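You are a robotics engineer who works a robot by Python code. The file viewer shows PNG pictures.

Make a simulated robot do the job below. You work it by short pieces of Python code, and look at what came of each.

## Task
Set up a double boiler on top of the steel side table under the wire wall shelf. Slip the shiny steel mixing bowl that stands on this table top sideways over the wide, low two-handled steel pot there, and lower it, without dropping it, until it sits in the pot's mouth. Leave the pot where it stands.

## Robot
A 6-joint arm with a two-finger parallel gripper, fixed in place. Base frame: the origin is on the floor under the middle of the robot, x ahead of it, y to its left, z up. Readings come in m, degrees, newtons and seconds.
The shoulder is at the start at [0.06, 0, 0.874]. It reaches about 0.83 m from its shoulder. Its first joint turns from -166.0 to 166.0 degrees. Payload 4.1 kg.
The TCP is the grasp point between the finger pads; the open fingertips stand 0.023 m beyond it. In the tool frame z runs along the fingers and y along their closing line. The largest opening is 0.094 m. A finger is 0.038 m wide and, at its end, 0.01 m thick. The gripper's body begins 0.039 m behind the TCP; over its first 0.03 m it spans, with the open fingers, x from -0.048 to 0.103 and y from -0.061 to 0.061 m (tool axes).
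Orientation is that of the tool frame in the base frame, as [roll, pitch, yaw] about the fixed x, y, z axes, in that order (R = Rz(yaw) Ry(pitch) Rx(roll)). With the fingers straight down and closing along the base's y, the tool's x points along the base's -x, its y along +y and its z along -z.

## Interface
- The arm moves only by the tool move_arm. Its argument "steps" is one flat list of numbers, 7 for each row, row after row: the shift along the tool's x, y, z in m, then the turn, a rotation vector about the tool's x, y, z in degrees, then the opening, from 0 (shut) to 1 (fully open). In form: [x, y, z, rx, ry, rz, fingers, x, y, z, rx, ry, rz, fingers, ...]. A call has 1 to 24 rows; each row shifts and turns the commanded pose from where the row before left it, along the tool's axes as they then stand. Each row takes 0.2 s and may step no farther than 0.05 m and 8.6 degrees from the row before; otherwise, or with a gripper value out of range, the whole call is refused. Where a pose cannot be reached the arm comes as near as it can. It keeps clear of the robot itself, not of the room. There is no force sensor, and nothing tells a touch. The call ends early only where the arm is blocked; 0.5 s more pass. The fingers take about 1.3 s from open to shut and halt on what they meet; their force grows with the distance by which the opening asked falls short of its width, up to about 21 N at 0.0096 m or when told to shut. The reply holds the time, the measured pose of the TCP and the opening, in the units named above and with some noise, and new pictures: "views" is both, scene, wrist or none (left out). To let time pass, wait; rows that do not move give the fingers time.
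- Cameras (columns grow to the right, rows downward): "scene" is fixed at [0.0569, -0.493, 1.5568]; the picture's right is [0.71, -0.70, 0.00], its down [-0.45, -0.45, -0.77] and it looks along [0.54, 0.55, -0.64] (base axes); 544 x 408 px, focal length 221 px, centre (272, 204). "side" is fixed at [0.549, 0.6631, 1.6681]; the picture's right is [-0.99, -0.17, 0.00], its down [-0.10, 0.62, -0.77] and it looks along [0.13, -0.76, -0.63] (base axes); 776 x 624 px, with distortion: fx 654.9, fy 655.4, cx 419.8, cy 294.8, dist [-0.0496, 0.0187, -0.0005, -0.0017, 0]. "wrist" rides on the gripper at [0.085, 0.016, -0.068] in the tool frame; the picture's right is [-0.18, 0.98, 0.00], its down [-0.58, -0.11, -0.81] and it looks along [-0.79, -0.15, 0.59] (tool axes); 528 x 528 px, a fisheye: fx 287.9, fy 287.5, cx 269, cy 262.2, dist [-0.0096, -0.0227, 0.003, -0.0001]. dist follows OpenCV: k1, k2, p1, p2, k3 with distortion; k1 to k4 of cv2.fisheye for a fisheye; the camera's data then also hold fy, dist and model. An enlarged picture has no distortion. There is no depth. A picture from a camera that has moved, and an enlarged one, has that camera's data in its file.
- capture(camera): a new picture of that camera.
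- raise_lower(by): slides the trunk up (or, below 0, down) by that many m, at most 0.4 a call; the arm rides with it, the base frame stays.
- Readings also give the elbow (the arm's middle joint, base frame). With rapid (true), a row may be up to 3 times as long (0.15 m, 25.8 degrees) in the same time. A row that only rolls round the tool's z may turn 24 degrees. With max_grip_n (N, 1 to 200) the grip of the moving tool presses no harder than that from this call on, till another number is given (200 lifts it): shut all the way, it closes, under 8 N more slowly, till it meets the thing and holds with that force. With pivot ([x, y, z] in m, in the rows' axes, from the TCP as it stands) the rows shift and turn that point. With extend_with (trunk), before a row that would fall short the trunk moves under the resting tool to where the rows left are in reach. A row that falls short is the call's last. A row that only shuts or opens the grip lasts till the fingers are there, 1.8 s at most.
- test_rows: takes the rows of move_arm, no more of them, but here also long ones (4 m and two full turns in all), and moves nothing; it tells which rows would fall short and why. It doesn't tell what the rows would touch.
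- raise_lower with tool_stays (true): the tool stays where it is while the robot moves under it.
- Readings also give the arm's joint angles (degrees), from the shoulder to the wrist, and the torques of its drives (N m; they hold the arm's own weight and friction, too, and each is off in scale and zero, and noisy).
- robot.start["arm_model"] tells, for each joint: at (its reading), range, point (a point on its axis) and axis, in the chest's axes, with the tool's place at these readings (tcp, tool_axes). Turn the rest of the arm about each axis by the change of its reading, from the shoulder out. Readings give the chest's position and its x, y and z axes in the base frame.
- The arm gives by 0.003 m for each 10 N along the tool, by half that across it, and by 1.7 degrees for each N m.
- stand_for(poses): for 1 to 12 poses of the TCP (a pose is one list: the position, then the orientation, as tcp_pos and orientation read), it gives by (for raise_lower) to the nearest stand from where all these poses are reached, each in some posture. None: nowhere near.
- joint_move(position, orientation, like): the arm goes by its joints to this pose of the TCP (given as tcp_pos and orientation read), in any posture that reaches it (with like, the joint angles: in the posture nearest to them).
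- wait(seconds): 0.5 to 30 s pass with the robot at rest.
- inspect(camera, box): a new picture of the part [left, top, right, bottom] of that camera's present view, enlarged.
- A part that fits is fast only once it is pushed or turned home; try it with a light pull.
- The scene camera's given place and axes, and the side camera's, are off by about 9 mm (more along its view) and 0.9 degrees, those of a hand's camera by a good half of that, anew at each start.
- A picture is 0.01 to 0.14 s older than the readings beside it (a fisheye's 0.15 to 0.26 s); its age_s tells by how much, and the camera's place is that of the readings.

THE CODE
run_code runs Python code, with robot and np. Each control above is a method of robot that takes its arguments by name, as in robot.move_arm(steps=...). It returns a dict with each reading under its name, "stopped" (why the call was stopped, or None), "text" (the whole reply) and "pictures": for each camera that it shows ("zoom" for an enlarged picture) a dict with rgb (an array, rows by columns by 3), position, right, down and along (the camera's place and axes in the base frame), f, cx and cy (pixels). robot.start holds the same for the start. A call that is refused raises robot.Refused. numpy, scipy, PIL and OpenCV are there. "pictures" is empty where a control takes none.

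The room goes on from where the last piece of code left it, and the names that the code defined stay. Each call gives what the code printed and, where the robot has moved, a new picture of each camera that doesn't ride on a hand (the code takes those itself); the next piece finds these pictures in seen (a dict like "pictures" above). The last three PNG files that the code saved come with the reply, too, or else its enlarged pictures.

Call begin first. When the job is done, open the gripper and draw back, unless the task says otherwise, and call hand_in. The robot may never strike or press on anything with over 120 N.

Request:
begin()

```text
The code runs in /workdir/runs/start0.
time_s: 0.0
tcp_pos: [0.2872, 0.0816, 1.1784]
orientation: [-180.0, 0.0, 179.9]
grip_width: 0.0937
joint angles: [-19.8, -16.1, 0.0, 81.9, 0.0, 114.2, 19.7]
joint torques: [0.11, -5.45, -0.52, -5.11, -0.04, 0.05, 0.03]
elbow: [0.0101, -0.016, 1.1855]
trunk travel left (down, up): [-0.304, 0.286]
chest position: [0.0005, -0.0007, 0.8751]
chest axes: [[1.0, 0.0, 0.0], [0.0, 1.0, -0.0001], [0.0, 0.0001, 1.0]]
at 0 s; pictures: scene, side
```

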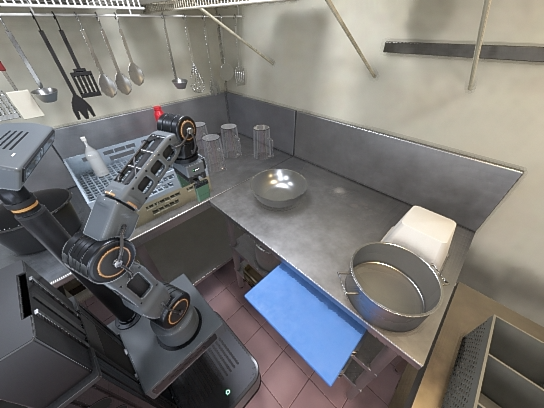

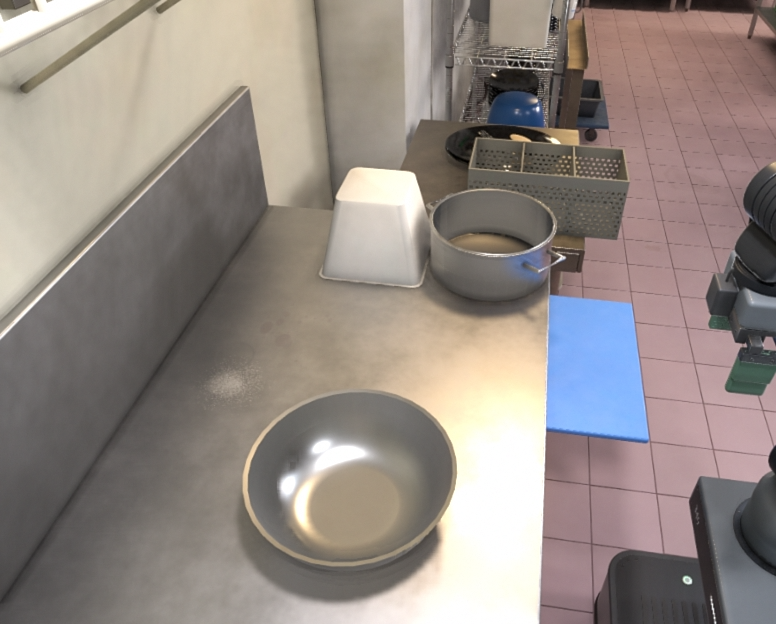

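```python
print({k:v for k,v in robot.start.items() if k not in ('pictures','text')})
for k,v in robot.start['pictures'].items():
    print(k,{a:b for a,b in v.items() if a!='rgb'})
from PIL import Image
r=robot.capture(camera='wrist')
print({a:b for a,b in r['pictures']['wrist'].items() if a!='rgb'})
Image.fromarray(r['pictures']['wrist']['rgb']).save('w0.png')
z1=robot.inspect(camera='scene',box=[230,140,330,230])
z2=robot.inspect(camera='scene',box=[320,190,480,350])
Image.fromarray(z1['pictures']['zoom']['rgb']).save('z1.png')
Image.fromarray(z2['pictures']['zoom']['rgb']).save('z2.png')
for z in (z1,z2): print({a:b for a,b in z['pictures']['zoom'].items() if a!='rgb'}, z['pictures']['zoom']['rgb'].shape)
```

```text
{'stopped': None, 'time_s': 0.0, 'tcp_pos': [0.2872, 0.0816, 1.1784], 'orientation': [-180.0, 0.0, 179.9], 'grip_width': 0.0937, 'joint angles': [-19.8, -16.1, 0.0, 81.9, 0.0, 114.2, 19.7], 'joint torques': [0.11, -5.45, -0.52, -5.11, -0.04, 0.05, 0.03], 'elbow': [0.0101, -0.016, 1.1855], 'trunk travel left (down, up)': [-0.304, 0.286], 'chest position': [0.0005, -0.0007, 0.8751], 'chest axes': [[1.0, 0.0, 0.0], [0.0, 1.0, -0.0001], [0.0, 0.0001, 1.0]], 'arm_model': {'at': [-19.76, -16.09, 0.0, 81.87, -0.03, 114.23, 19.75], 'range': [[-164.0, 164.0], [-84.0, 118.0], [0.0, 0.0], [2.0, 147.0], [-164.0, 164.0], [-115.0, 115.0], [-172.0, 172.0]], 'point': [[0.06, 0.0, -0.1608], [0.06, -0.0001, 0.0001], [0.0356, -0.0088, 0.09], [0.0114, -0.0176, 0.31], [0.0899, 0.0106, 0.3873], [0.2865, 0.0812, 0.4813], [0.2865, 0.0812, 0.4113]], 'axis': [[0.0, 0.0001, -1.0], [-0.338, 0.9411, 0.0001], [0.0, 0.0, 0.0], [-0.338, 0.9411, 0.0001], [0.8583, 0.3082, 0.4103], [-0.3378, 0.9412, -0.0004], [0.0, -0.0004, -1.0]], 'slides': [False, False, False, False, False, False, False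], 'tcp': [0.2865, 0.0812, 0.3043], 'tool_axes': [[-1.0, 0.0001, 0.0], [0.0001, 1.0, -0.0004], [0.0, -0.0004, -1.0]]}}
scene {'position': array([ 0.0569, -0.493 ,  1.5568]), 'right': array([ 0.7095, -0.7047,  0.    ]), 'down': array([-0.4497, -0.4528, -0.7699]), 'along': array([ 0.5425,  0.5462, -0.6382]), 'f': 220.9, 'cx': 272.0, 'cy': 204.0, 'age_s': 0.034}
wrist {'position': array([0.2004, 0.0979, 1.2459]), 'right': array([1.849e-01, 9.828e-01, 9.000e-04]), 'down': array([ 0.5817, -0.1101,  0.8059]), 'along': array([ 0.7921, -0.1484, -0.5921]), 'f': 287.9, 'cx': 269.0, 'cy': 262.2, 'fy': 287.5, 'dist': array([-0.0096, -0.0227,  0.003 , -0.0001]), 'model': 'fisheye', 'age_s': 0.17}
side {'position': array([0.549 , 0.6631, 1.6681]), 'right': array([-0.9862, -0.1657,  0.    ]), 'down': array([-0.1048,  0.6234, -0.7748]), 'along': array([ 0.1284, -0.7641, -0.6322]), 'f': 654.9, 'cx': 419.8, 'cy': 294.8, 'fy': 655.4, 'dist': array([-0.0496,  0.0187, -0.0005, -0.0017,  0.    ]), 'model': 'radial', 'age_s': 0.047}
{'position': array([0.2004, 0.0979, 1.2459]), 'right': array([1.849e-01, 9.828e-01, 9.000e-04]), 'down': array([ 0.5817, -0.1101,  0.8059]), 'along': array([ 0.7921, -0.1484, -0.5921]), 'f': 287.9, 'cx': 269.0, 'cy': 262.2, 'fy': 287.5, 'dist': array([-0.0096, -0.0227,  0.003 , -0.0001]), 'model': 'fisheye', 'age_s': 0.17}
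{'position': array([ 0.0569, -0.493 ,  1.5568]), 'right': array([ 0.7095, -0.7047,  0.    ]), 'down': array([-0.4497, -0.4528, -0.7699]), 'along': array([ 0.5425,  0.5462, -0.6382]), 'f': 1001.6, 'cx': 235.7, 'cy': 290.1, 'age_s': 0.034} (408, 544, 3)
{'position': array([ 0.0569, -0.493 ,  1.5568]), 'right': array([ 0.7095, -0.7047,  0.    ]), 'down': array([-0.4497, -0.4528, -0.7699]), 'along': array([ 0.5425,  0.5462, -0.6382]), 'f': 563.4, 'cx': -54.4, 'cy': 35.7, 'age_s': 0.034} (408, 544, 3)
at 0 s; pictures: w0.png, z1.png, z2.png
```

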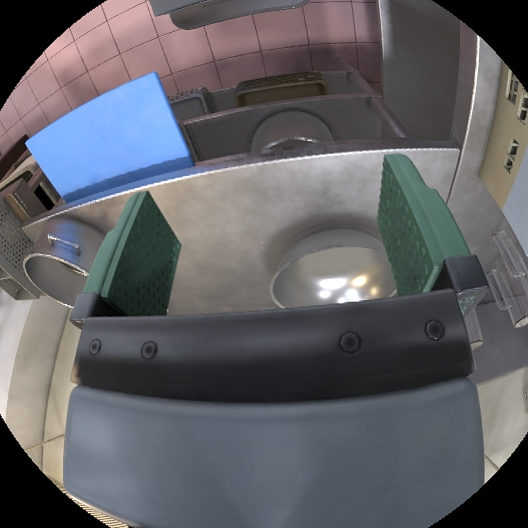

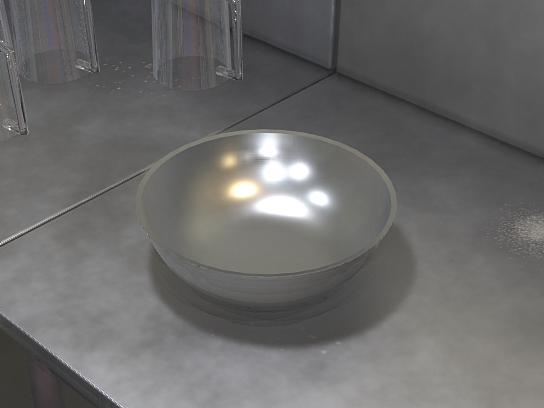

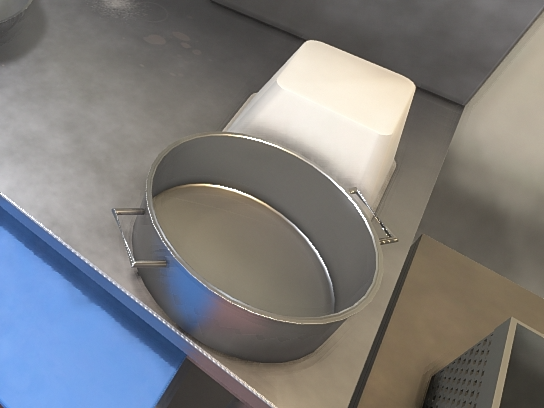

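```python
Z={}
Z['sb']=z1['pictures']['zoom']; Z['sp']=z2['pictures']['zoom']
Z['db']=robot.inspect(camera='side',box=[220,370,480,600])['pictures']['zoom']
Z['dp']=robot.inspect(camera='side',box=[400,160,600,320])['pictures']['zoom']
Image.fromarray(Z['db']['rgb']).save('z3.png')
Image.fromarray(Z['dp']['rgb']).save('z4.png')
for k in ('db','dp'): print({a:b for a,b in Z[k].items() if a!='rgb'}, Z[k]['rgb'].shape)
```

```text
{'position': array([0.549 , 0.6631, 1.6681]), 'right': array([-0.9862, -0.1657,  0.    ]), 'down': array([-0.1048,  0.6234, -0.7748]), 'along': array([ 0.1284, -0.7641, -0.6322]), 'f': 1759.1, 'cx': 577.3, 'cy': -202.1, 'age_s': 0.047} (628, 776, 3)
{'position': array([0.549 , 0.6631, 1.6681]), 'right': array([-0.9862, -0.1657,  0.    ]), 'down': array([-0.1048,  0.6234, -0.7748]), 'along': array([ 0.1284, -0.7641, -0.6322]), 'f': 2525.3, 'cx': 76.1, 'cy': 526.5, 'age_s': 0.047} (628, 776, 3)
at 0 s; pictures: z3.png, z4.png
```

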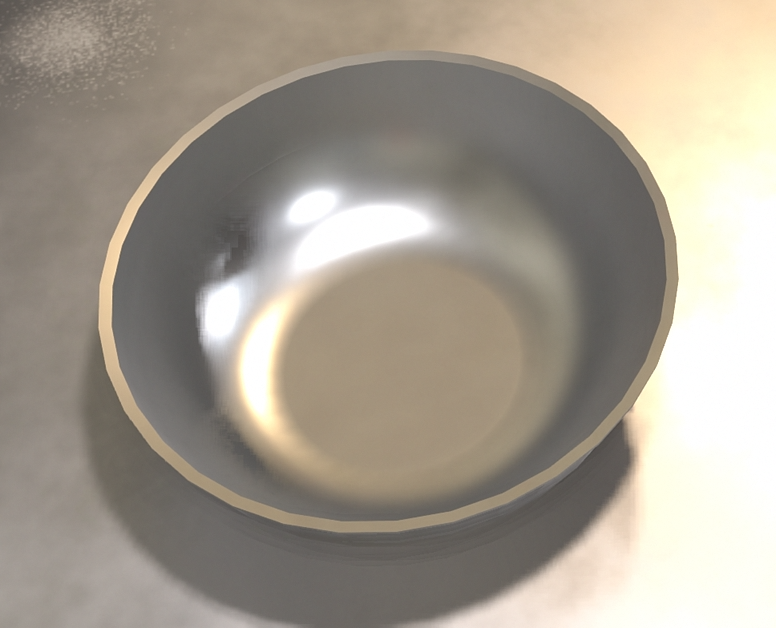

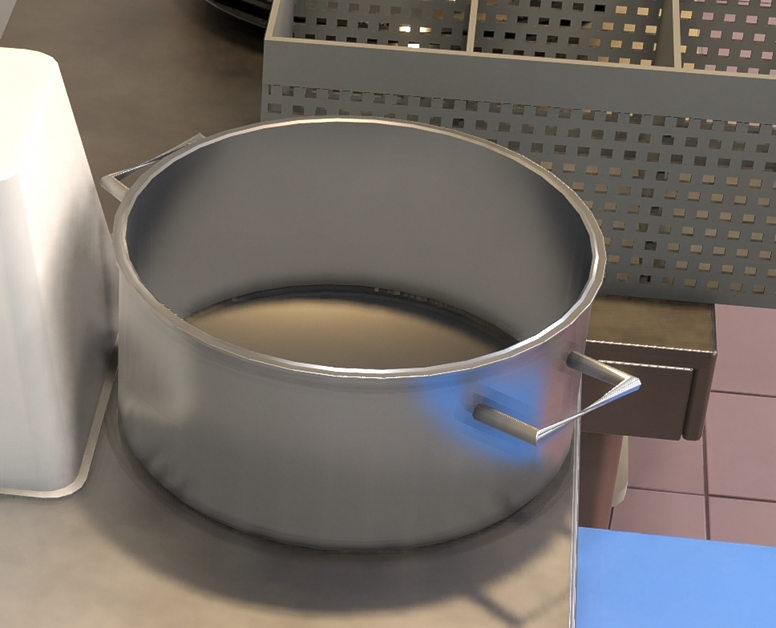

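```python
import cv2
from scipy.optimize import least_squares
from scipy.spatial.transform import Rotation as Rot
np.set_printoptions(precision=4,suppress=True)
def proj(c,P):
    P=np.atleast_2d(P)-c['position']
    X=np.stack([P@c['right'],P@c['down'],P@c['along']],1)
    m=c.get('model'); fy=c.get('fy',c['f'])
    if m=='fisheye':
        r=np.hypot(X[:,0],X[:,1]); th=np.arctan2(r,X[:,2]); k=c['dist']
        td=th*(1+k[0]*th**2+k[1]*th**4+k[2]*th**6+k[3]*th**8)
        return np.stack([c['cx']+c['f']*td*X[:,0]/r,c['cy']+fy*td*X[:,1]/r],1)
    x=X[:,0]/X[:,2];y=X[:,1]/X[:,2]
    if m=='radial':
        k=c['dist'];r2=x*x+y*y;s=1+k[0]*r2+k[1]*r2*r2+k[4]*r2**3
        x,y=x*s+2*k[2]*x*y+k[3]*(r2+2*x*x),y*s+k[2]*(r2+2*y*y)+2*k[3]*x*y
    return np.stack([c['cx']+c['f']*x,c['cy']+fy*y],1)
def ray(c,uv):
    uv=np.atleast_2d(np.array(uv,float)); m=c.get('model'); fy=c.get('fy',c['f'])
    x=(uv[:,0]-c['cx'])/c['f'];y=(uv[:,1]-c['cy'])/fy
    if m=='fisheye':
        td=np.hypot(x,y);th=td.copy();k=c['dist']
        for _ in range(30): th=td/(1+k[0]*th**2+k[1]*th**4+k[2]*th**6+k[3]*th**8)
        X=np.stack([np.sin(th)*x/td,np.sin(th)*y/td,np.cos(th)],1)
    else:
        if m=='radial':
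            p=cv2.undistortPoints(uv.reshape(-1,1,2),np.array([[c['f'],0,c['cx']],[0,fy,c['cy']],[0,0,1]]),np.array(c['dist'])).reshape(-1,2);x,y=p.T
        X=np.stack([x,y,np.ones_like(x)],1)
    d=X@np.stack([c['right'],c['down'],c['along']]); return d/np.linalg.norm(d,axis=1)[:,None]
def onz(c,uv,z):
    d=ray(c,uv); return c['position']+d*((z-c['position'][2])/d[:,2])[:,None]
def tri(obs):
    A=np.zeros((3,3));b=np.zeros(3)
    for c,uv in obs:
        d=ray(c,uv)[0];M=np.eye(3)-np.outer(d,d);A+=M;b+=M@c['position']
    p=np.linalg.solve(A,b)
    return p,[np.linalg.norm(np.cross(p-c['position'],ray(c,uv)[0])) for c,uv in obs]
def fitc(obs,x0):
    def f(x): return np.concatenate([np.linalg.norm(onz(c,uv,x[2])[:,:2]-x[:2],axis=1)-x[3] for c,uv in obs])
    s=least_squares(f,x0); return s.x,np.std(s.fun)
P={}
P['db']=[(99,315),(105,270),(120,222),(150,172),(190,129),(240,94),(300,67),(360,53),(420,50),(480,57),(540,77),(590,104),(630,144),(660,190),(676,240),(678,280),(668,335),(645,385),(610,432),(560,473),(500,505),(440,526),(380,533),(320,530),(260,514),(200,487),(150,445),(115,390),(102,350)]
P['sb']=[(137,205),(145,175),(175,149),(220,133),(265,129),(310,134),(355,150),(385,175),(397,205),(388,232),(360,258),(320,272),(270,279),(220,273),(180,258),(150,234)]
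P['dp']=[(113,235),(125,195),(160,162),(220,134),(290,120),(350,117),(420,123),(490,141),(550,170),(590,210),(606,255),(595,295),(560,332),(500,361),(440,374),(370,378),(300,372),(230,352),(170,320),(130,280)]
P['sp']=[(146,190),(155,160),(180,140),(220,132),(260,138),(305,157),(345,188),(372,222),(384,260),(376,295),(350,316),(310,324),(265,318),(220,298),(180,264),(155,228)]
print('bowl',fitc([(Z[k],P[k]) for k in('db','sb')],[.65,.1,.95,.13]))
print('pot',fitc([(Z[k],P[k]) for k in('dp','sp')],[.6,-.5,1,.13]))
for k in P:
    for z in (0.9,0.95,1.0):
        Q=onz(Z[k],P[k],z)[:,:2]
        s=least_squares(lambda x:np.linalg.norm(Q-x[:2],axis=1)-x[2],[*Q.mean(0),.1]);print(k,z,s.x,np.std(s.fun))
print('handle pts',tri([(Z['dp'],(537,437)),(Z['sp'],(114,211))]),tri([(Z['dp'],(638,383)),(Z['sp'],(134,264))]))
print(tri([(Z['dp'],(104,181)),(Z['sp'],(355,189))]),tri([(Z['dp'],(201,136)),(Z['sp'],(396,240))]))
S=robot.start['pictures']
print('backsplash top corner',tri([(S['side'],(246,87)),(S['scene'],(523,171))]))
print('table back corner',tri([(S['side'],(269,205)),(Z['sp'],(464,105))]))
print('blue corner',tri([(S['side'],(648,440)),(S['scene'],(245,296))]),tri([(S['side'],(631,303)),(S['scene'],(331,386))]))
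print('powder',tri([(S['side'],(230,383)),(S['scene'],(340,190))]))
print('bracket end',tri([(S['side'],(24,88)),(S['scene'],(470,89))]))
```

```text
bowl (array([0.7331, 0.1433, 0.9231, 0.1449]), np.float64(0.0017547497744883499))
pot (array([ 0.5977, -0.4794,  0.9439,  0.1303]), np.float64(0.008096717688745456))
db 0.9 [0.7373 0.128  0.149 ] 0.0005231216973054846
db 0.95 [0.7251 0.1629 0.1393] 0.0004890687291173811
db 1.0 [0.7128 0.1977 0.1296] 0.0004550157609292904
sb 0.9 [0.7605 0.1651 0.1507] 0.0009044930058806695
sb 0.95 [0.707  0.115  0.1393] 0.0008356369609750058
sb 1.0 [0.6534 0.0649 0.1278] 0.0007667809160693597
dp 0.9 [ 0.5913 -0.5438  0.1355] 0.0013542420224789934
dp 0.95 [ 0.5885 -0.4653  0.1267] 0.0012660867026978025
dp 1.0 [ 0.5858 -0.3867  0.1178] 0.001177931382916542
sp 0.9 [ 0.6476 -0.4843  0.1424] 0.0012218319717281127
sp 0.95 [ 0.6027 -0.485   0.1316] 0.0011288179665722043
sp 1.0 [ 0.5577 -0.4856  0.1207] 0.001035803961416288
handle pts (array([ 0.4946, -0.3504,  0.922 ]), [np.float64(0.006126342578133895), np.float64(0.006126342578133924)]) (array([ 0.4471, -0.4055,  0.9225]), [np.float64(0.008044654698555254), np.float64(0.008044654698555255)])
(array([ 0.743 , -0.5556,  0.9234]), [np.float64(0.009364988694379987), np.float64(0.009364988694379966)]) (array([ 0.6956, -0.613 ,  0.9246]), [np.float64(0.01012137991419701), np.float64(0.010121379914196732)])
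backsplash top corner (array([ 1.1521, -0.6348,  1.1382]), [np.float64(0.013504031932970631), np.float64(0.013504031932970688)])
table back corner (array([ 1.149 , -0.6407,  0.8382]), [np.float64(0.014609674837999513), np.float64(0.01460967483799924)])
blue corner (array([ 0.2777, -0.1177,  0.7501]), [np.float64(0.005411847097201232), np.float64(0.005411847097201222)]) (array([ 0.2789, -0.4995,  0.7509]), [np.float64(0.007297787195606608), np.float64(0.007297787195606596)])
powder (array([ 1.009 , -0.0562,  0.8371]), [np.float64(0.007637186056612481), np.float64(0.00763718605661261)])
bracket end (array([ 1.4336, -0.333 ,  1.2772]), [np.float64(0.04921064649367378), np.float64(0.0492106464936737)])
at 0 s; pictures: none, as the robot has not moved
```

```python
cur={'r':robot.start,'g':1.0}
def pose(r=None):
    r=r or cur['r']; return np.array(r['tcp_pos']),Rot.from_euler('xyz',r['orientation'],degrees=True).as_matrix()
def eul(R): return Rot.from_matrix(R).as_euler('xyz',degrees=True)
cmd={'p':pose()[0],'R':pose()[1]}
def rows_to(p0,R0,p1,R1,g,ds=0.03,da=6,ease=False):
    rv=Rot.from_matrix(R0.T@R1).as_rotvec()
    n=int(max(1,np.ceil(np.linalg.norm(p1-p0)/ds),np.ceil(np.degrees(np.linalg.norm(rv))/da)))
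    if ease:
        n=int(np.ceil(n*1.57)); s=(1-np.cos(np.linspace(0,np.pi,n+1)))/2
    else: s=np.linspace(0,1,n+1)
    rows=[]
    for i in range(n):
        Ri=R0@Rot.from_rotvec(rv*s[i]).as_matrix();h=s[i+1]-s[i]
        rows.append([*(Ri.T@(p1-p0)*h),*np.degrees(rv*h),g])
    return rows
def show(r):
    print('t',r['time_s'],'tcp',r['tcp_pos'],r['orientation'],'w',r['grip_width'],'stop',r['stopped'],'\n  q',r['joint angles'],'tq',r['joint torques'],'elbow',r['elbow'],'chest z',r['chest position'][2])
def go(p,R=None,g=None,ds=0.03,da=6,ease=False,**kw):
    p=np.array(p,float);R=cmd['R'] if R is None else R
    g=cur['g'] if g is None else g
    rows=rows_to(cmd['p'],cmd['R'],p,R,g,ds,da,ease)
    for i in range(0,len(rows),24):
        r=robot.move_arm(steps=[float(v) for row in rows[i:i+24] for v in row],**kw);cur['r']=r;cur['g']=g
        if r['stopped']:
            print(r['text']);cmd['p'],cmd['R']=pose(r);return r
    cmd['p'],cmd['R']=p,R;show(r);return r
def test(p,R):
    p0,R0=cmd['p'],cmd['R']
    rows=rows_to(p0,R0,np.array(p,float),R,cur['g'],0.05,8.5)
    if len(rows)>24: rows=rows_to(p0,R0,np.array(p,float),R,cur['g'],0.15,25)
    print(robot.test_rows(steps=[float(v) for row in rows for v in row])['text'])
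R_down=np.diag([-1.,1,-1])
def Rz(a): return Rot.from_euler('z',a,degrees=True).as_matrix()
def Ry(a): return Rot.from_euler('y',a,degrees=True).as_matrix()
def Rx(a): return Rot.from_euler('x',a,degrees=True).as_matrix()
W={}
def snap(name,cams=('wrist','scene','side'),save=True):
    d={'r':cur['r']}
    for c in cams: d[c]=robot.capture(camera=c)['pictures'][c]
    W[name]=d
    if save and 'wrist' in d: Image.fromarray(d['wrist']['rgb']).resize((1056,1056),Image.LANCZOS).save(name+'.png')
    return d
R1=Rz(12)@Ry(-20)@R_down
print(R1[:,2])
test([0.58,0.11,1.10],R1)
```

```text
[ 0.3345  0.0711 -0.9397]
every row is in reach
at 0 s; pictures: scene, side
```

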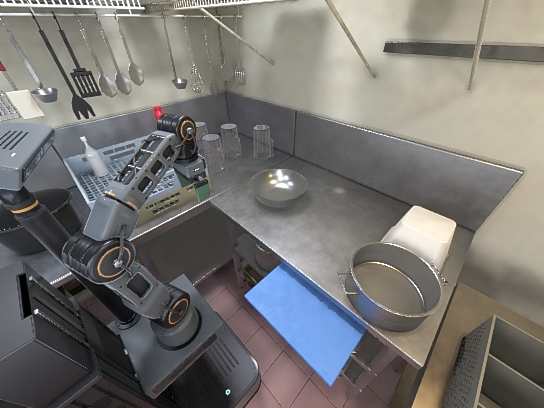

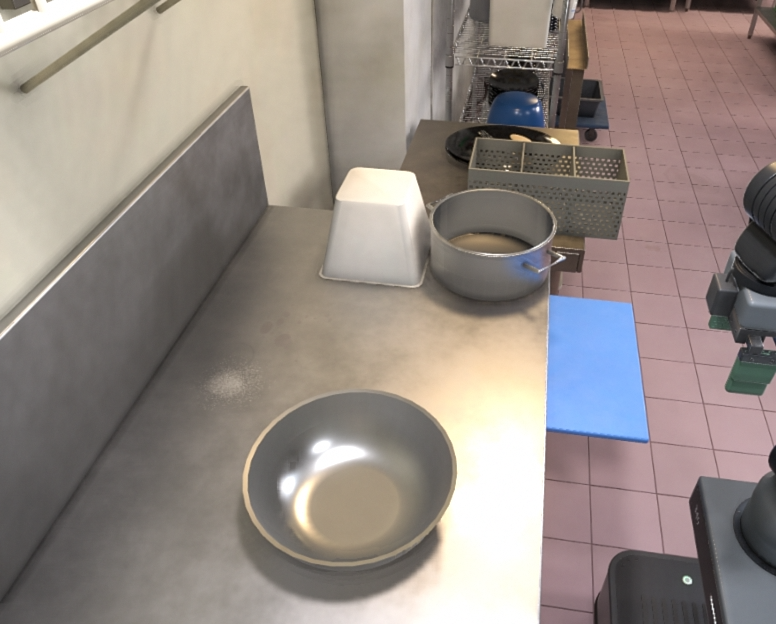

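```python
go([0.58,0.11,1.10],R1)
d=snap('a1')
```

```text
t 2.7 tcp [0.5802, 0.1099, 1.0983] [-179.7, 20.0, -167.8] w 0.0937 stop None 
  q [-12.0, 22.5, 0.0, 53.7, -0.2, 83.8, -0.1] tq [0.12, -20.75, -0.48, -5.72, -0.08, -0.39, 0.05] elbow [0.2088, 0.0333, 1.1485] chest z 0.8751
at 3 s; pictures: scene, side, a1.png
```

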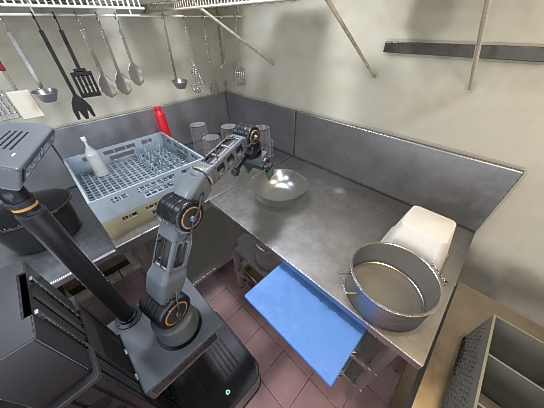

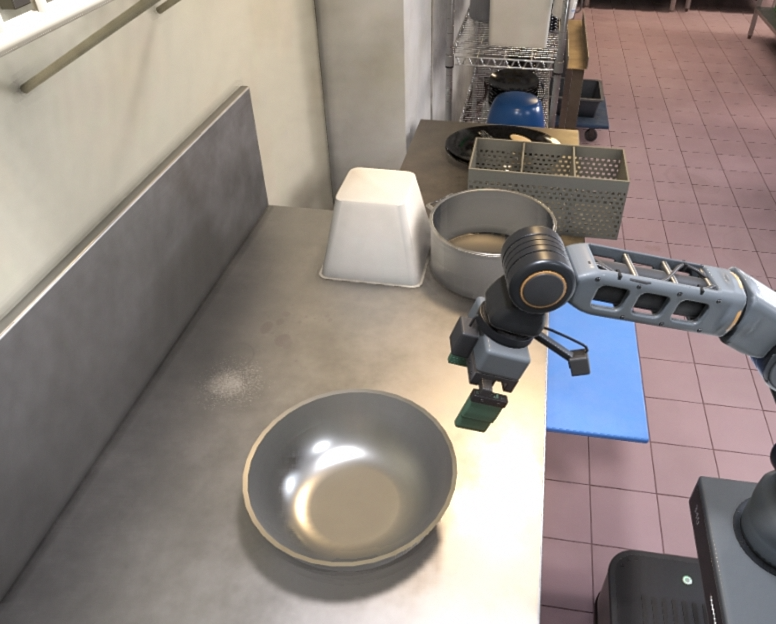

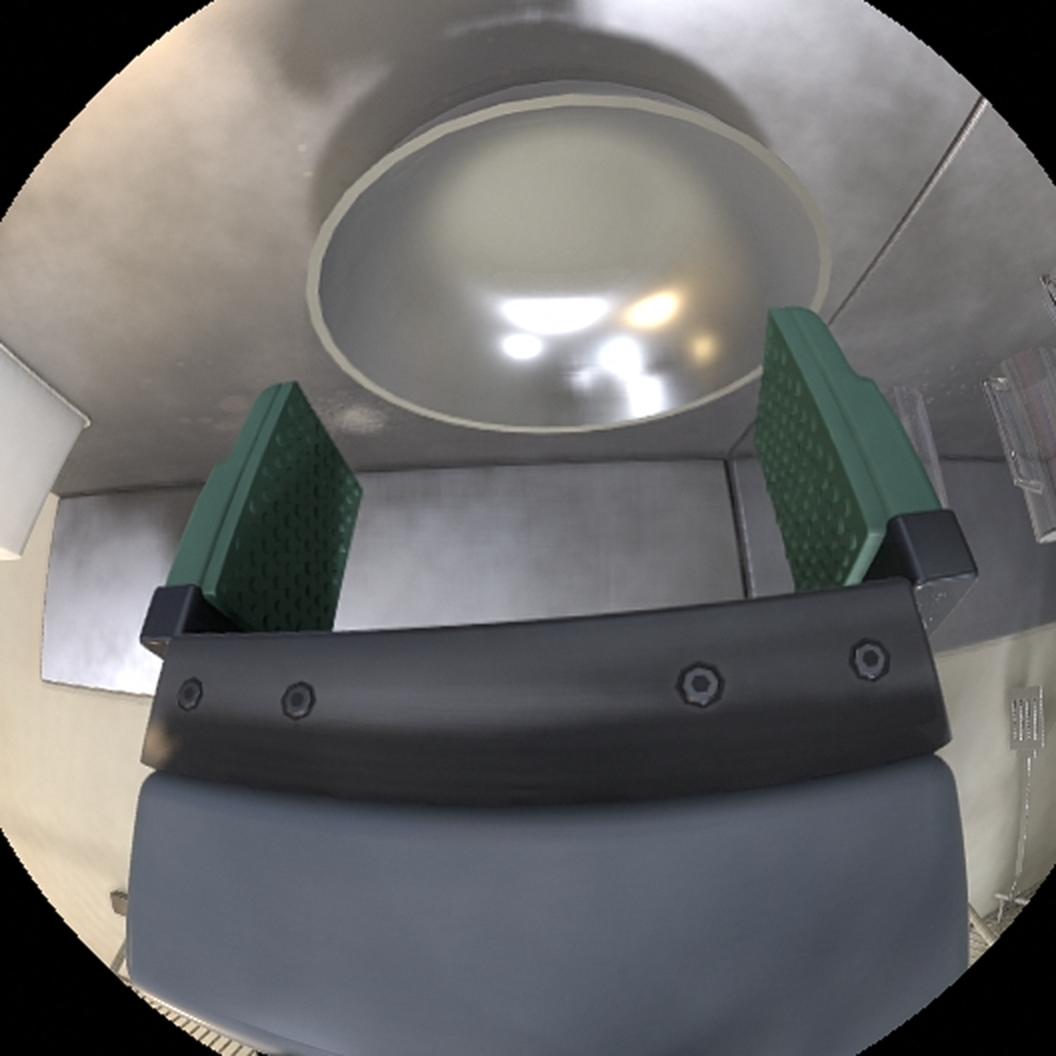

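```python
def h(pts): return (np.array(pts,float)+0.5)/2-0.5
P['a1']=h([(307,280),(315,240),(345,195),(400,147),(470,112),(540,96),(600,93),(660,101),(720,122),(775,157),(815,205),(831,260),(825,295),(740,391),(680,414),(610,429),(550,433),(480,429),(410,411),(355,383),(320,340)])
for z in (0.91,0.92,0.93):
    Q=onz(W['a1']['wrist'],P['a1'],z)[:,:2]
    s=least_squares(lambda x:np.linalg.norm(Q-x[:2],axis=1)-x[2],[*Q.mean(0),.1]);print(z,s.x,np.std(s.fun))
R2=Rz(12)@Ry(-35)@R_down
go([0.48,0.085,1.05],R2)
go([0.48,0.085,0.945],R2)
d=snap('a2')
```

```text
0.91 [0.7701 0.1519 0.1676] 0.0014416671277686238
0.92 [0.7568 0.1497 0.16  ] 0.0013766392916040573
0.93 [0.7435 0.1476 0.1525] 0.0013116114554394785
t 4.1 tcp [0.4788, 0.0869, 1.0525] [-179.6, 35.1, -167.7] w 0.0937 stop None 
  q [-11.7, -8.8, 0.0, 103.6, 0.0, 50.0, -0.5] tq [0.04, -9.74, -0.61, -6.81, 0.0, -0.51, 0.02] elbow [0.0472, -0.0011, 1.1881] chest z 0.8751
t 5.5 tcp [0.4785, 0.0855, 0.9447] [-179.7, 35.0, -167.8] w 0.0937 stop None 
  q [-11.5, -6.4, 0.0, 119.4, 0.3, 31.9, -0.9] tq [0.21, -10.51, -0.7, -6.48, -0.03, -0.46, 0.03] elbow [0.0597, 0.0002, 1.1877] chest z 0.8751
at 6 s; pictures: scene, side, a2.png
```

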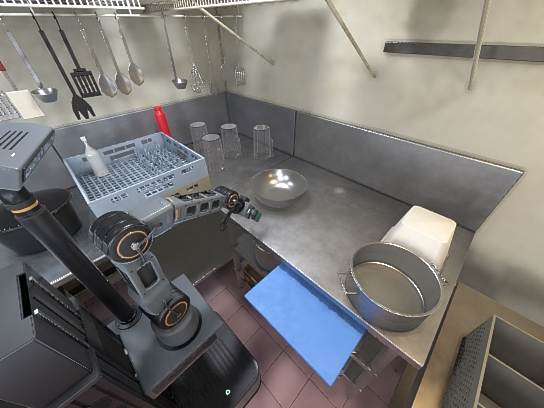

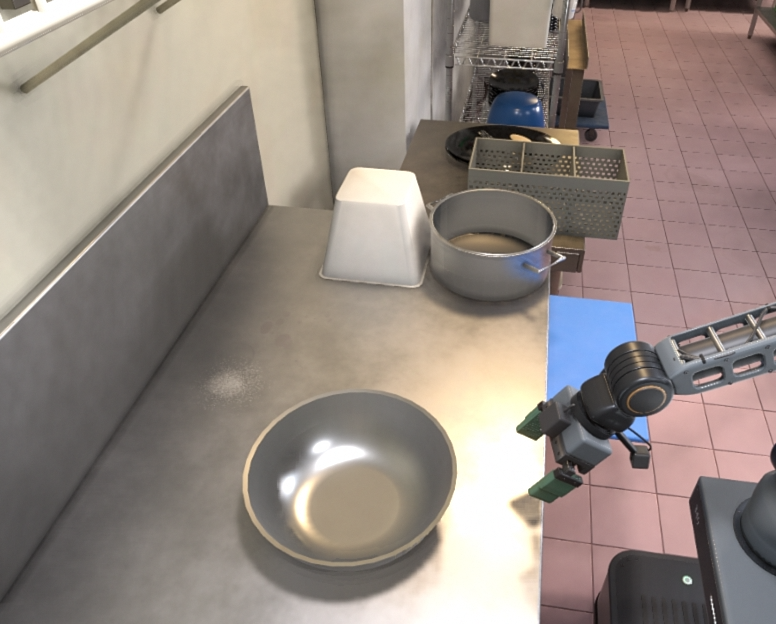

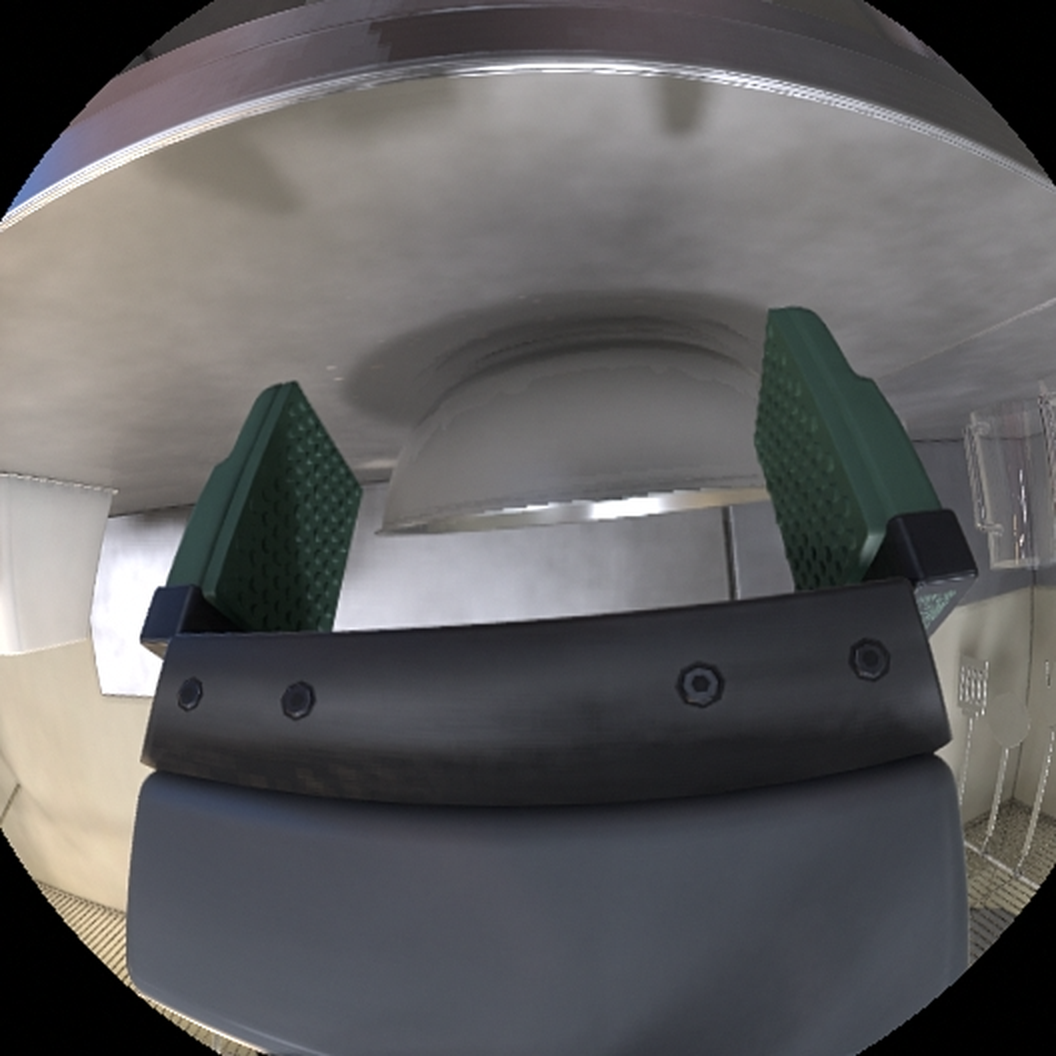

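```python
def zoom(name,cam,box,save=True):
    z=robot.inspect(camera=cam,box=[int(v) for v in box])['pictures']['zoom'];Z[name]=z
    if save: Image.fromarray(z['rgb']).save(name+'.png')
    return z
zoom('a2w','wrist',[170,140,400,290])
def ztcp(name,cam,half,off=(0,0,0)):
    u=proj(S[cam],pose()[0]+np.array(off))[0]
    a=S[cam]['rgb'].shape[0]/S[cam]['rgb'].shape[1]
    return zoom(name,cam,[u[0]-half,u[1]-half*a,u[0]+half,u[1]+half*a])
ztcp('a2d','side',70);ztcp('a2s','scene',45)
print({a:b for a,b in Z['a2w'].items() if a!='rgb'})
```

```text
{'position': array([0.3685, 0.0771, 0.951 ]), 'right': array([-0.0585,  0.9931,  0.1013]), 'down': array([ 0.0346, -0.0994,  0.9944]), 'along': array([ 0.9977,  0.0617, -0.0285]), 'f': 577.3, 'cx': 222.0, 'cy': 376.4, 'age_s': 0.167}
at 6 s; pictures: a2w.png, a2d.png, a2s.png
```

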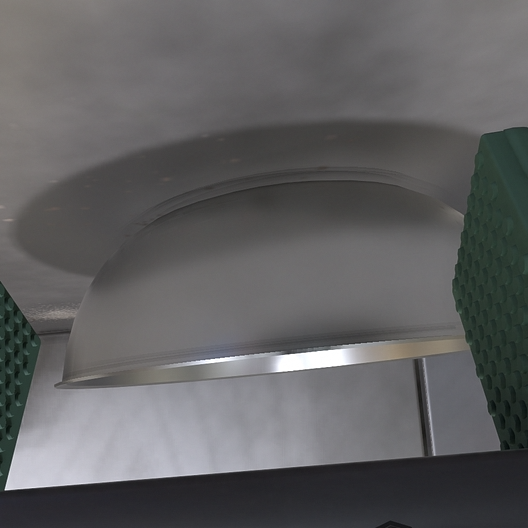

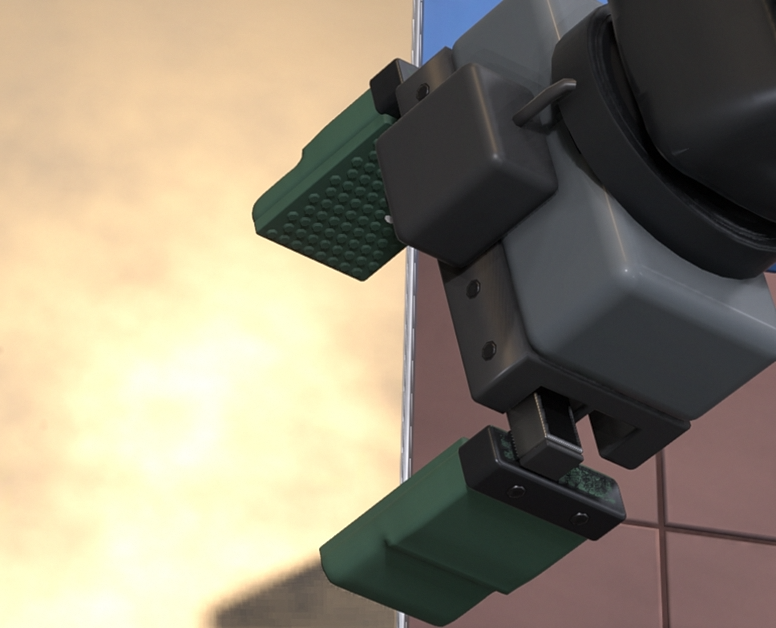

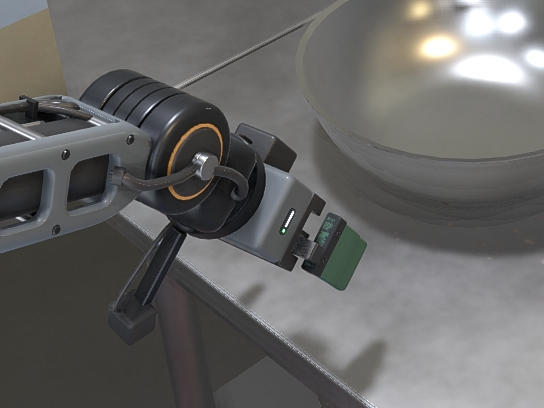

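```python
def tp(name,v):
    p,R=pose(W[name]['r']);return p+R@np.array(v)
print(proj(Z['a2d'],[tp('a2',[-.019,-.047,.023]),tp('a2',[.019,-.047,.023])]))
print(proj(Z['a2s'],[tp('a2',[-.019,-.057,.023]),tp('a2',[.019,-.057,.023])]))
print(proj(W['a2']['wrist'],[tp('a2',[.019,-.047,.023]),tp('a2',[-.019,-.047,.023]),tp('a2',[.019,.047,.023]),tp('a2',[-.019,.047,.023])])*2+.5)
go([0.48,0.085,1.10],R2)
R3=Rz(-42)@Ry(-20)@R_down
go([0.50,-0.15,1.12],Rz(-20)@Ry(-20)@R_down)
go([0.49,-0.38,1.12],R3)
d=snap('a3')
ztcp('a3d','side',70);ztcp('a3s','scene',55)
```

```text
[[242.4521 190.8803]
 [352.0051 240.1407]]
[[364.0801 222.8246]
 [339.4539 270.8533]]
[[314.9192 396.8473]
 [379.4125 503.0548]
 [763.1586 331.096 ]
 [749.0068 459.2067]]
t 7.1 tcp [0.4791, 0.0841, 1.1005] [-179.7, 35.0, -167.8] w 0.0937 stop None 
  q [-11.1, -8.0, 0.0, 94.3, 0.4, 58.7, -1.1] tq [0.4, -10.06, -0.58, -6.16, 0.04, -0.61, 0.02] elbow [0.0518, -0.0012, 1.1893] chest z 0.8751
t 9.2 tcp [0.4994, -0.1483, 1.1192] [179.9, 20.0, 159.9] w 0.0937 stop None 
  q [18.6, 8.5, 0.0, 69.1, -0.4, 82.3, 1.5] tq [-0.37, -15.18, -0.52, -5.98, -0.1, -0.31, 0.08] elbow [0.1396, -0.0258, 1.179] chest z 0.8751
t 11.3 tcp [0.4896, -0.3716, 1.1191] [-179.8, 20.1, 139.2] w 0.0937 stop None 
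  q [40.8, 44.7, 0.0, 11.9, -0.2, 103.2, 0.0] tq [-0.32, -25.3, -0.47, -4.75, -0.08, -0.37, -0.02] elbow [0.2438, -0.1616, 1.0672] chest z 0.8747
at 11 s; pictures: scene, side, a3.png, a3d.png, a3s.png
```

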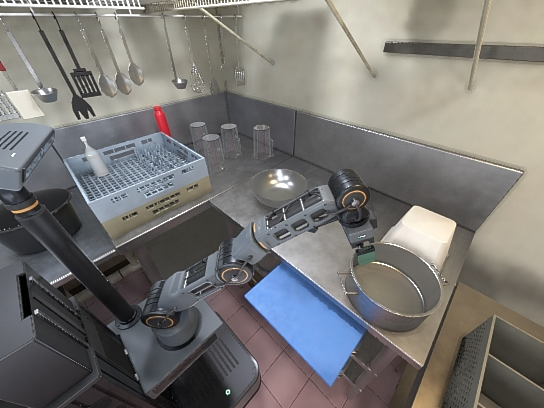

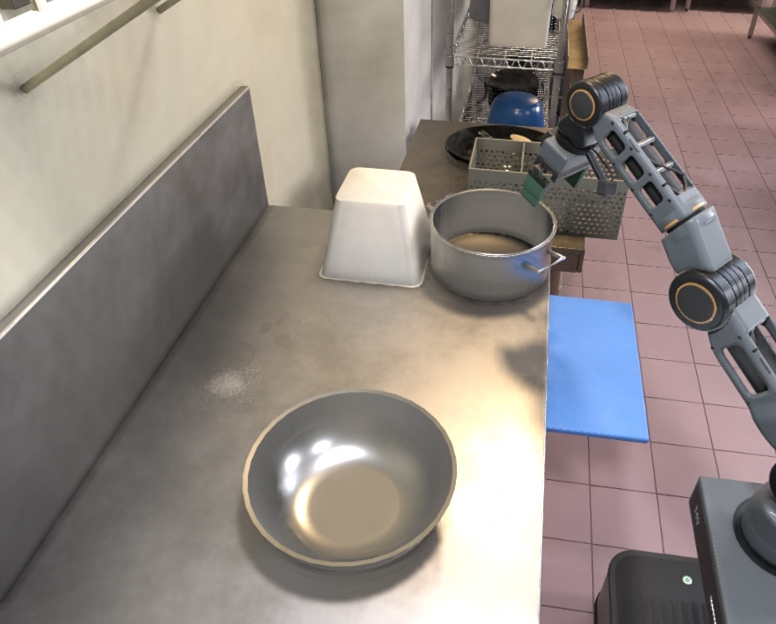

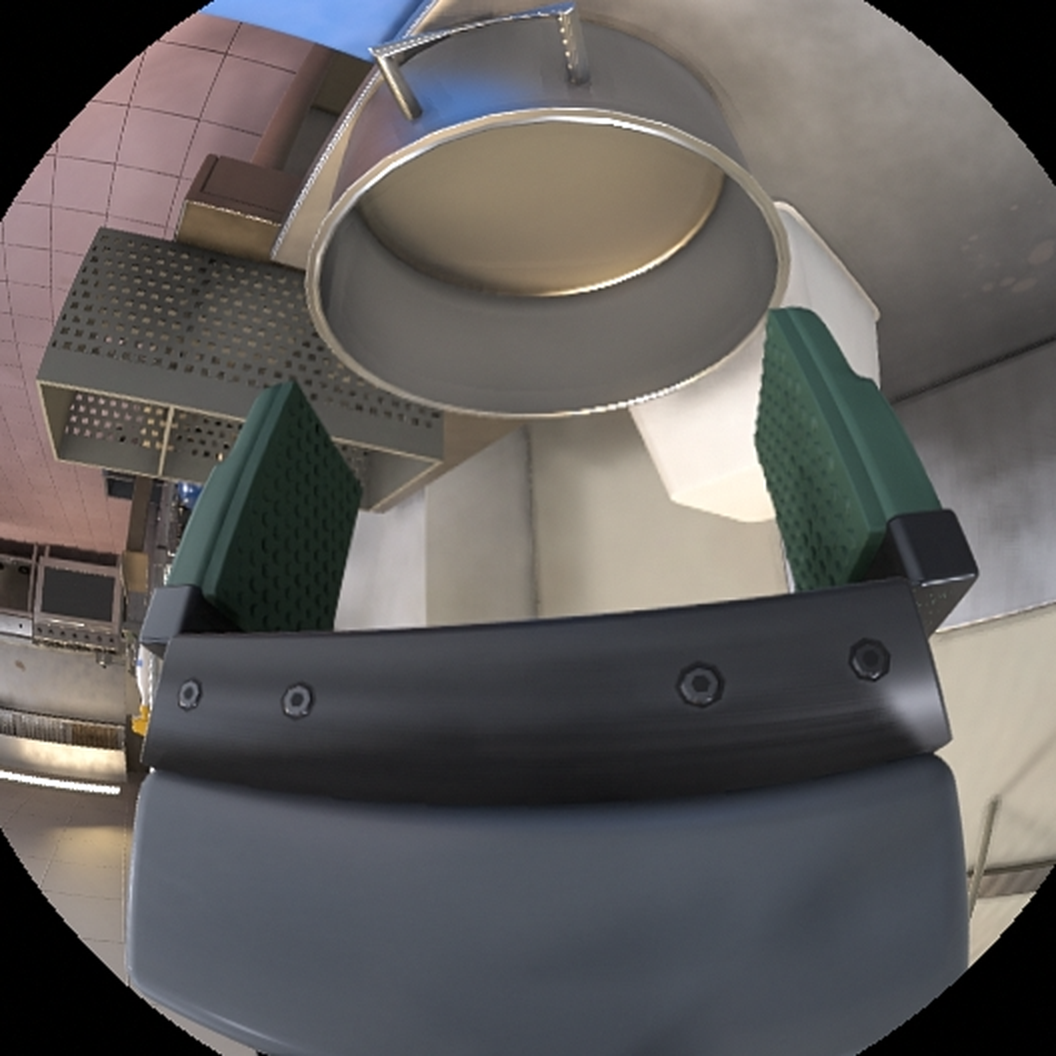

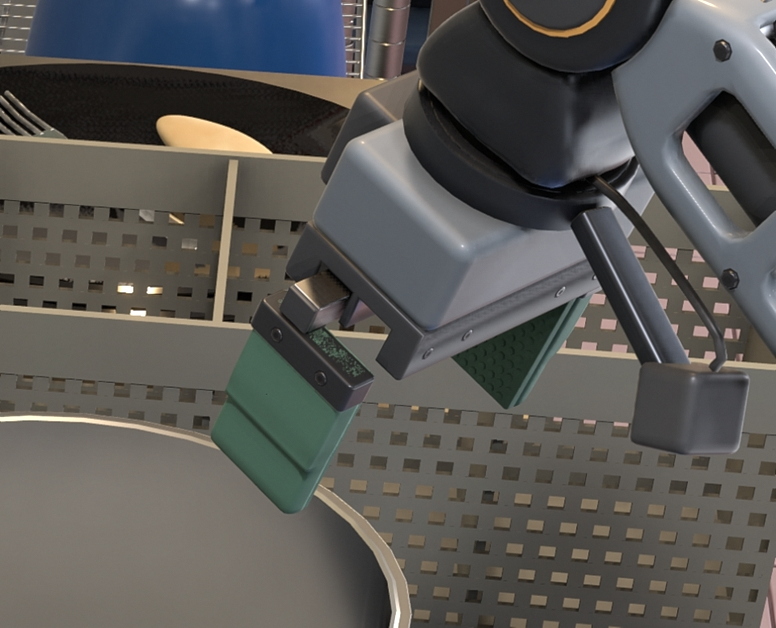

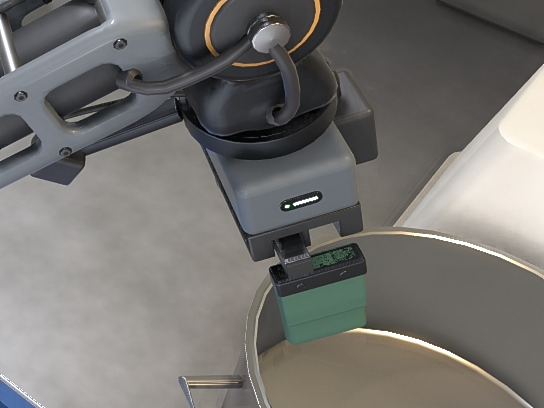

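```python
print(cur['r']['text'])
r=robot.wait(seconds=0.5);show(r);cur['r']=r
```

```text
time_s: 11.3
tcp_pos: [0.4896, -0.3716, 1.1191]
orientation: [-179.8, 20.1, 139.2]
grip_width: 0.0937
joint angles: [40.8, 44.7, 0.0, 11.9, -0.2, 103.2, 0.0]
joint torques: [-0.32, -25.3, -0.47, -4.75, -0.08, -0.37, -0.02]
elbow: [0.2438, -0.1616, 1.0672]
out of reach, approached as far as the arm can: row 8 (row 8: the arm is stretched; short by 0.009 m and 1.0 degrees)
joints allow a turn about the tool's z of: [170.0, -170.0]
trunk travel left (down, up): [-0.304, 0.286]
chest position: [0.0006, -0.001, 0.8747]
chest axes: [[1.0, 0.0, -0.0001], [0.0, 1.0, 0.0002], [0.0001, -0.0002, 1.0]]
t 11.9 tcp [0.4896, -0.3713, 1.1194] [-179.8, 20.1, 139.3] w 0.0937 stop None 
  q [40.7, 44.7, 0.0, 12.0, -0.2, 103.2, 0.0] tq [-0.06, -25.56, -0.52, -4.83, -0.02, -0.31, 0.04] elbow [0.2438, -0.1616, 1.0672] chest z 0.8747
at 12 s; pictures: scene, side
```

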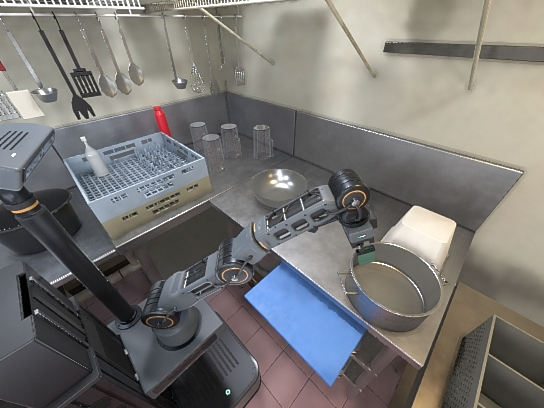

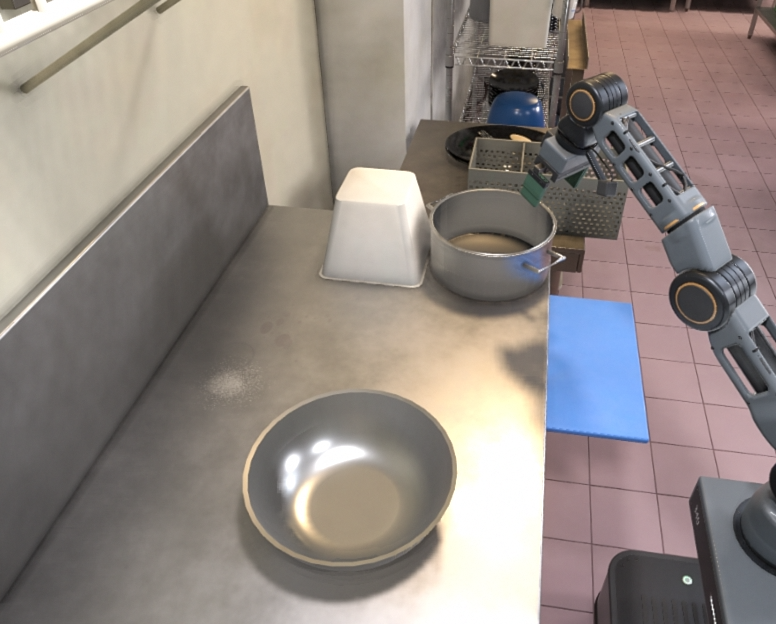

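```python
cmd['p'],cmd['R']=pose()
_go=go
def go(p,R=None,g=None,ds=0.03,da=6,ease=False,**kw):
    p=np.array(p,float);R=cmd['R'] if R is None else R
    g=cur['g'] if g is None else g
    rows=rows_to(cmd['p'],cmd['R'],p,R,g,ds,da,ease)
    for i in range(0,len(rows),24):
        r=robot.move_arm(steps=[float(v) for row in rows[i:i+24] for v in row],**kw);cur['r']=r;cur['g']=g
        if r['stopped'] or 'out of reach' in r['text']:
            print(r['text']);cmd['p'],cmd['R']=pose(r);raise RuntimeError('short')
    cmd['p'],cmd['R']=p,R;show(r);return r
R4=Rz(-42)@Ry(-35)@R_down
go([0.38,-0.27,1.10],R4)
go([0.38,-0.27,0.99],R4)
d=snap('a4')
ztcp('a4d','side',70);ztcp('a4s','scene',55)
```

```text
t 13.9 tcp [0.3784, -0.2679, 1.1014] [179.6, 35.2, 137.6] w 0.0937 stop None 
  q [39.6, -10.2, 0.0, 96.5, -1.4, 58.4, 3.0] tq [0.01, -9.47, -0.65, -6.72, -0.05, -0.48, 0.04] elbow [0.043, 0.0114, 1.1859] chest z 0.8753
t 15.0 tcp [0.3787, -0.2695, 0.9919] [179.6, 35.2, 137.6] w 0.0937 stop None 
  q [39.6, -9.9, 0.0, 115.0, -1.9, 39.7, 3.7] tq [0.19, -9.41, -0.66, -6.22, -0.03, -0.64, 0.05] elbow [0.045, 0.0092, 1.1878] chest z 0.8754
at 15 s; pictures: scene, side, a4.png, a4d.png, a4s.png
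```

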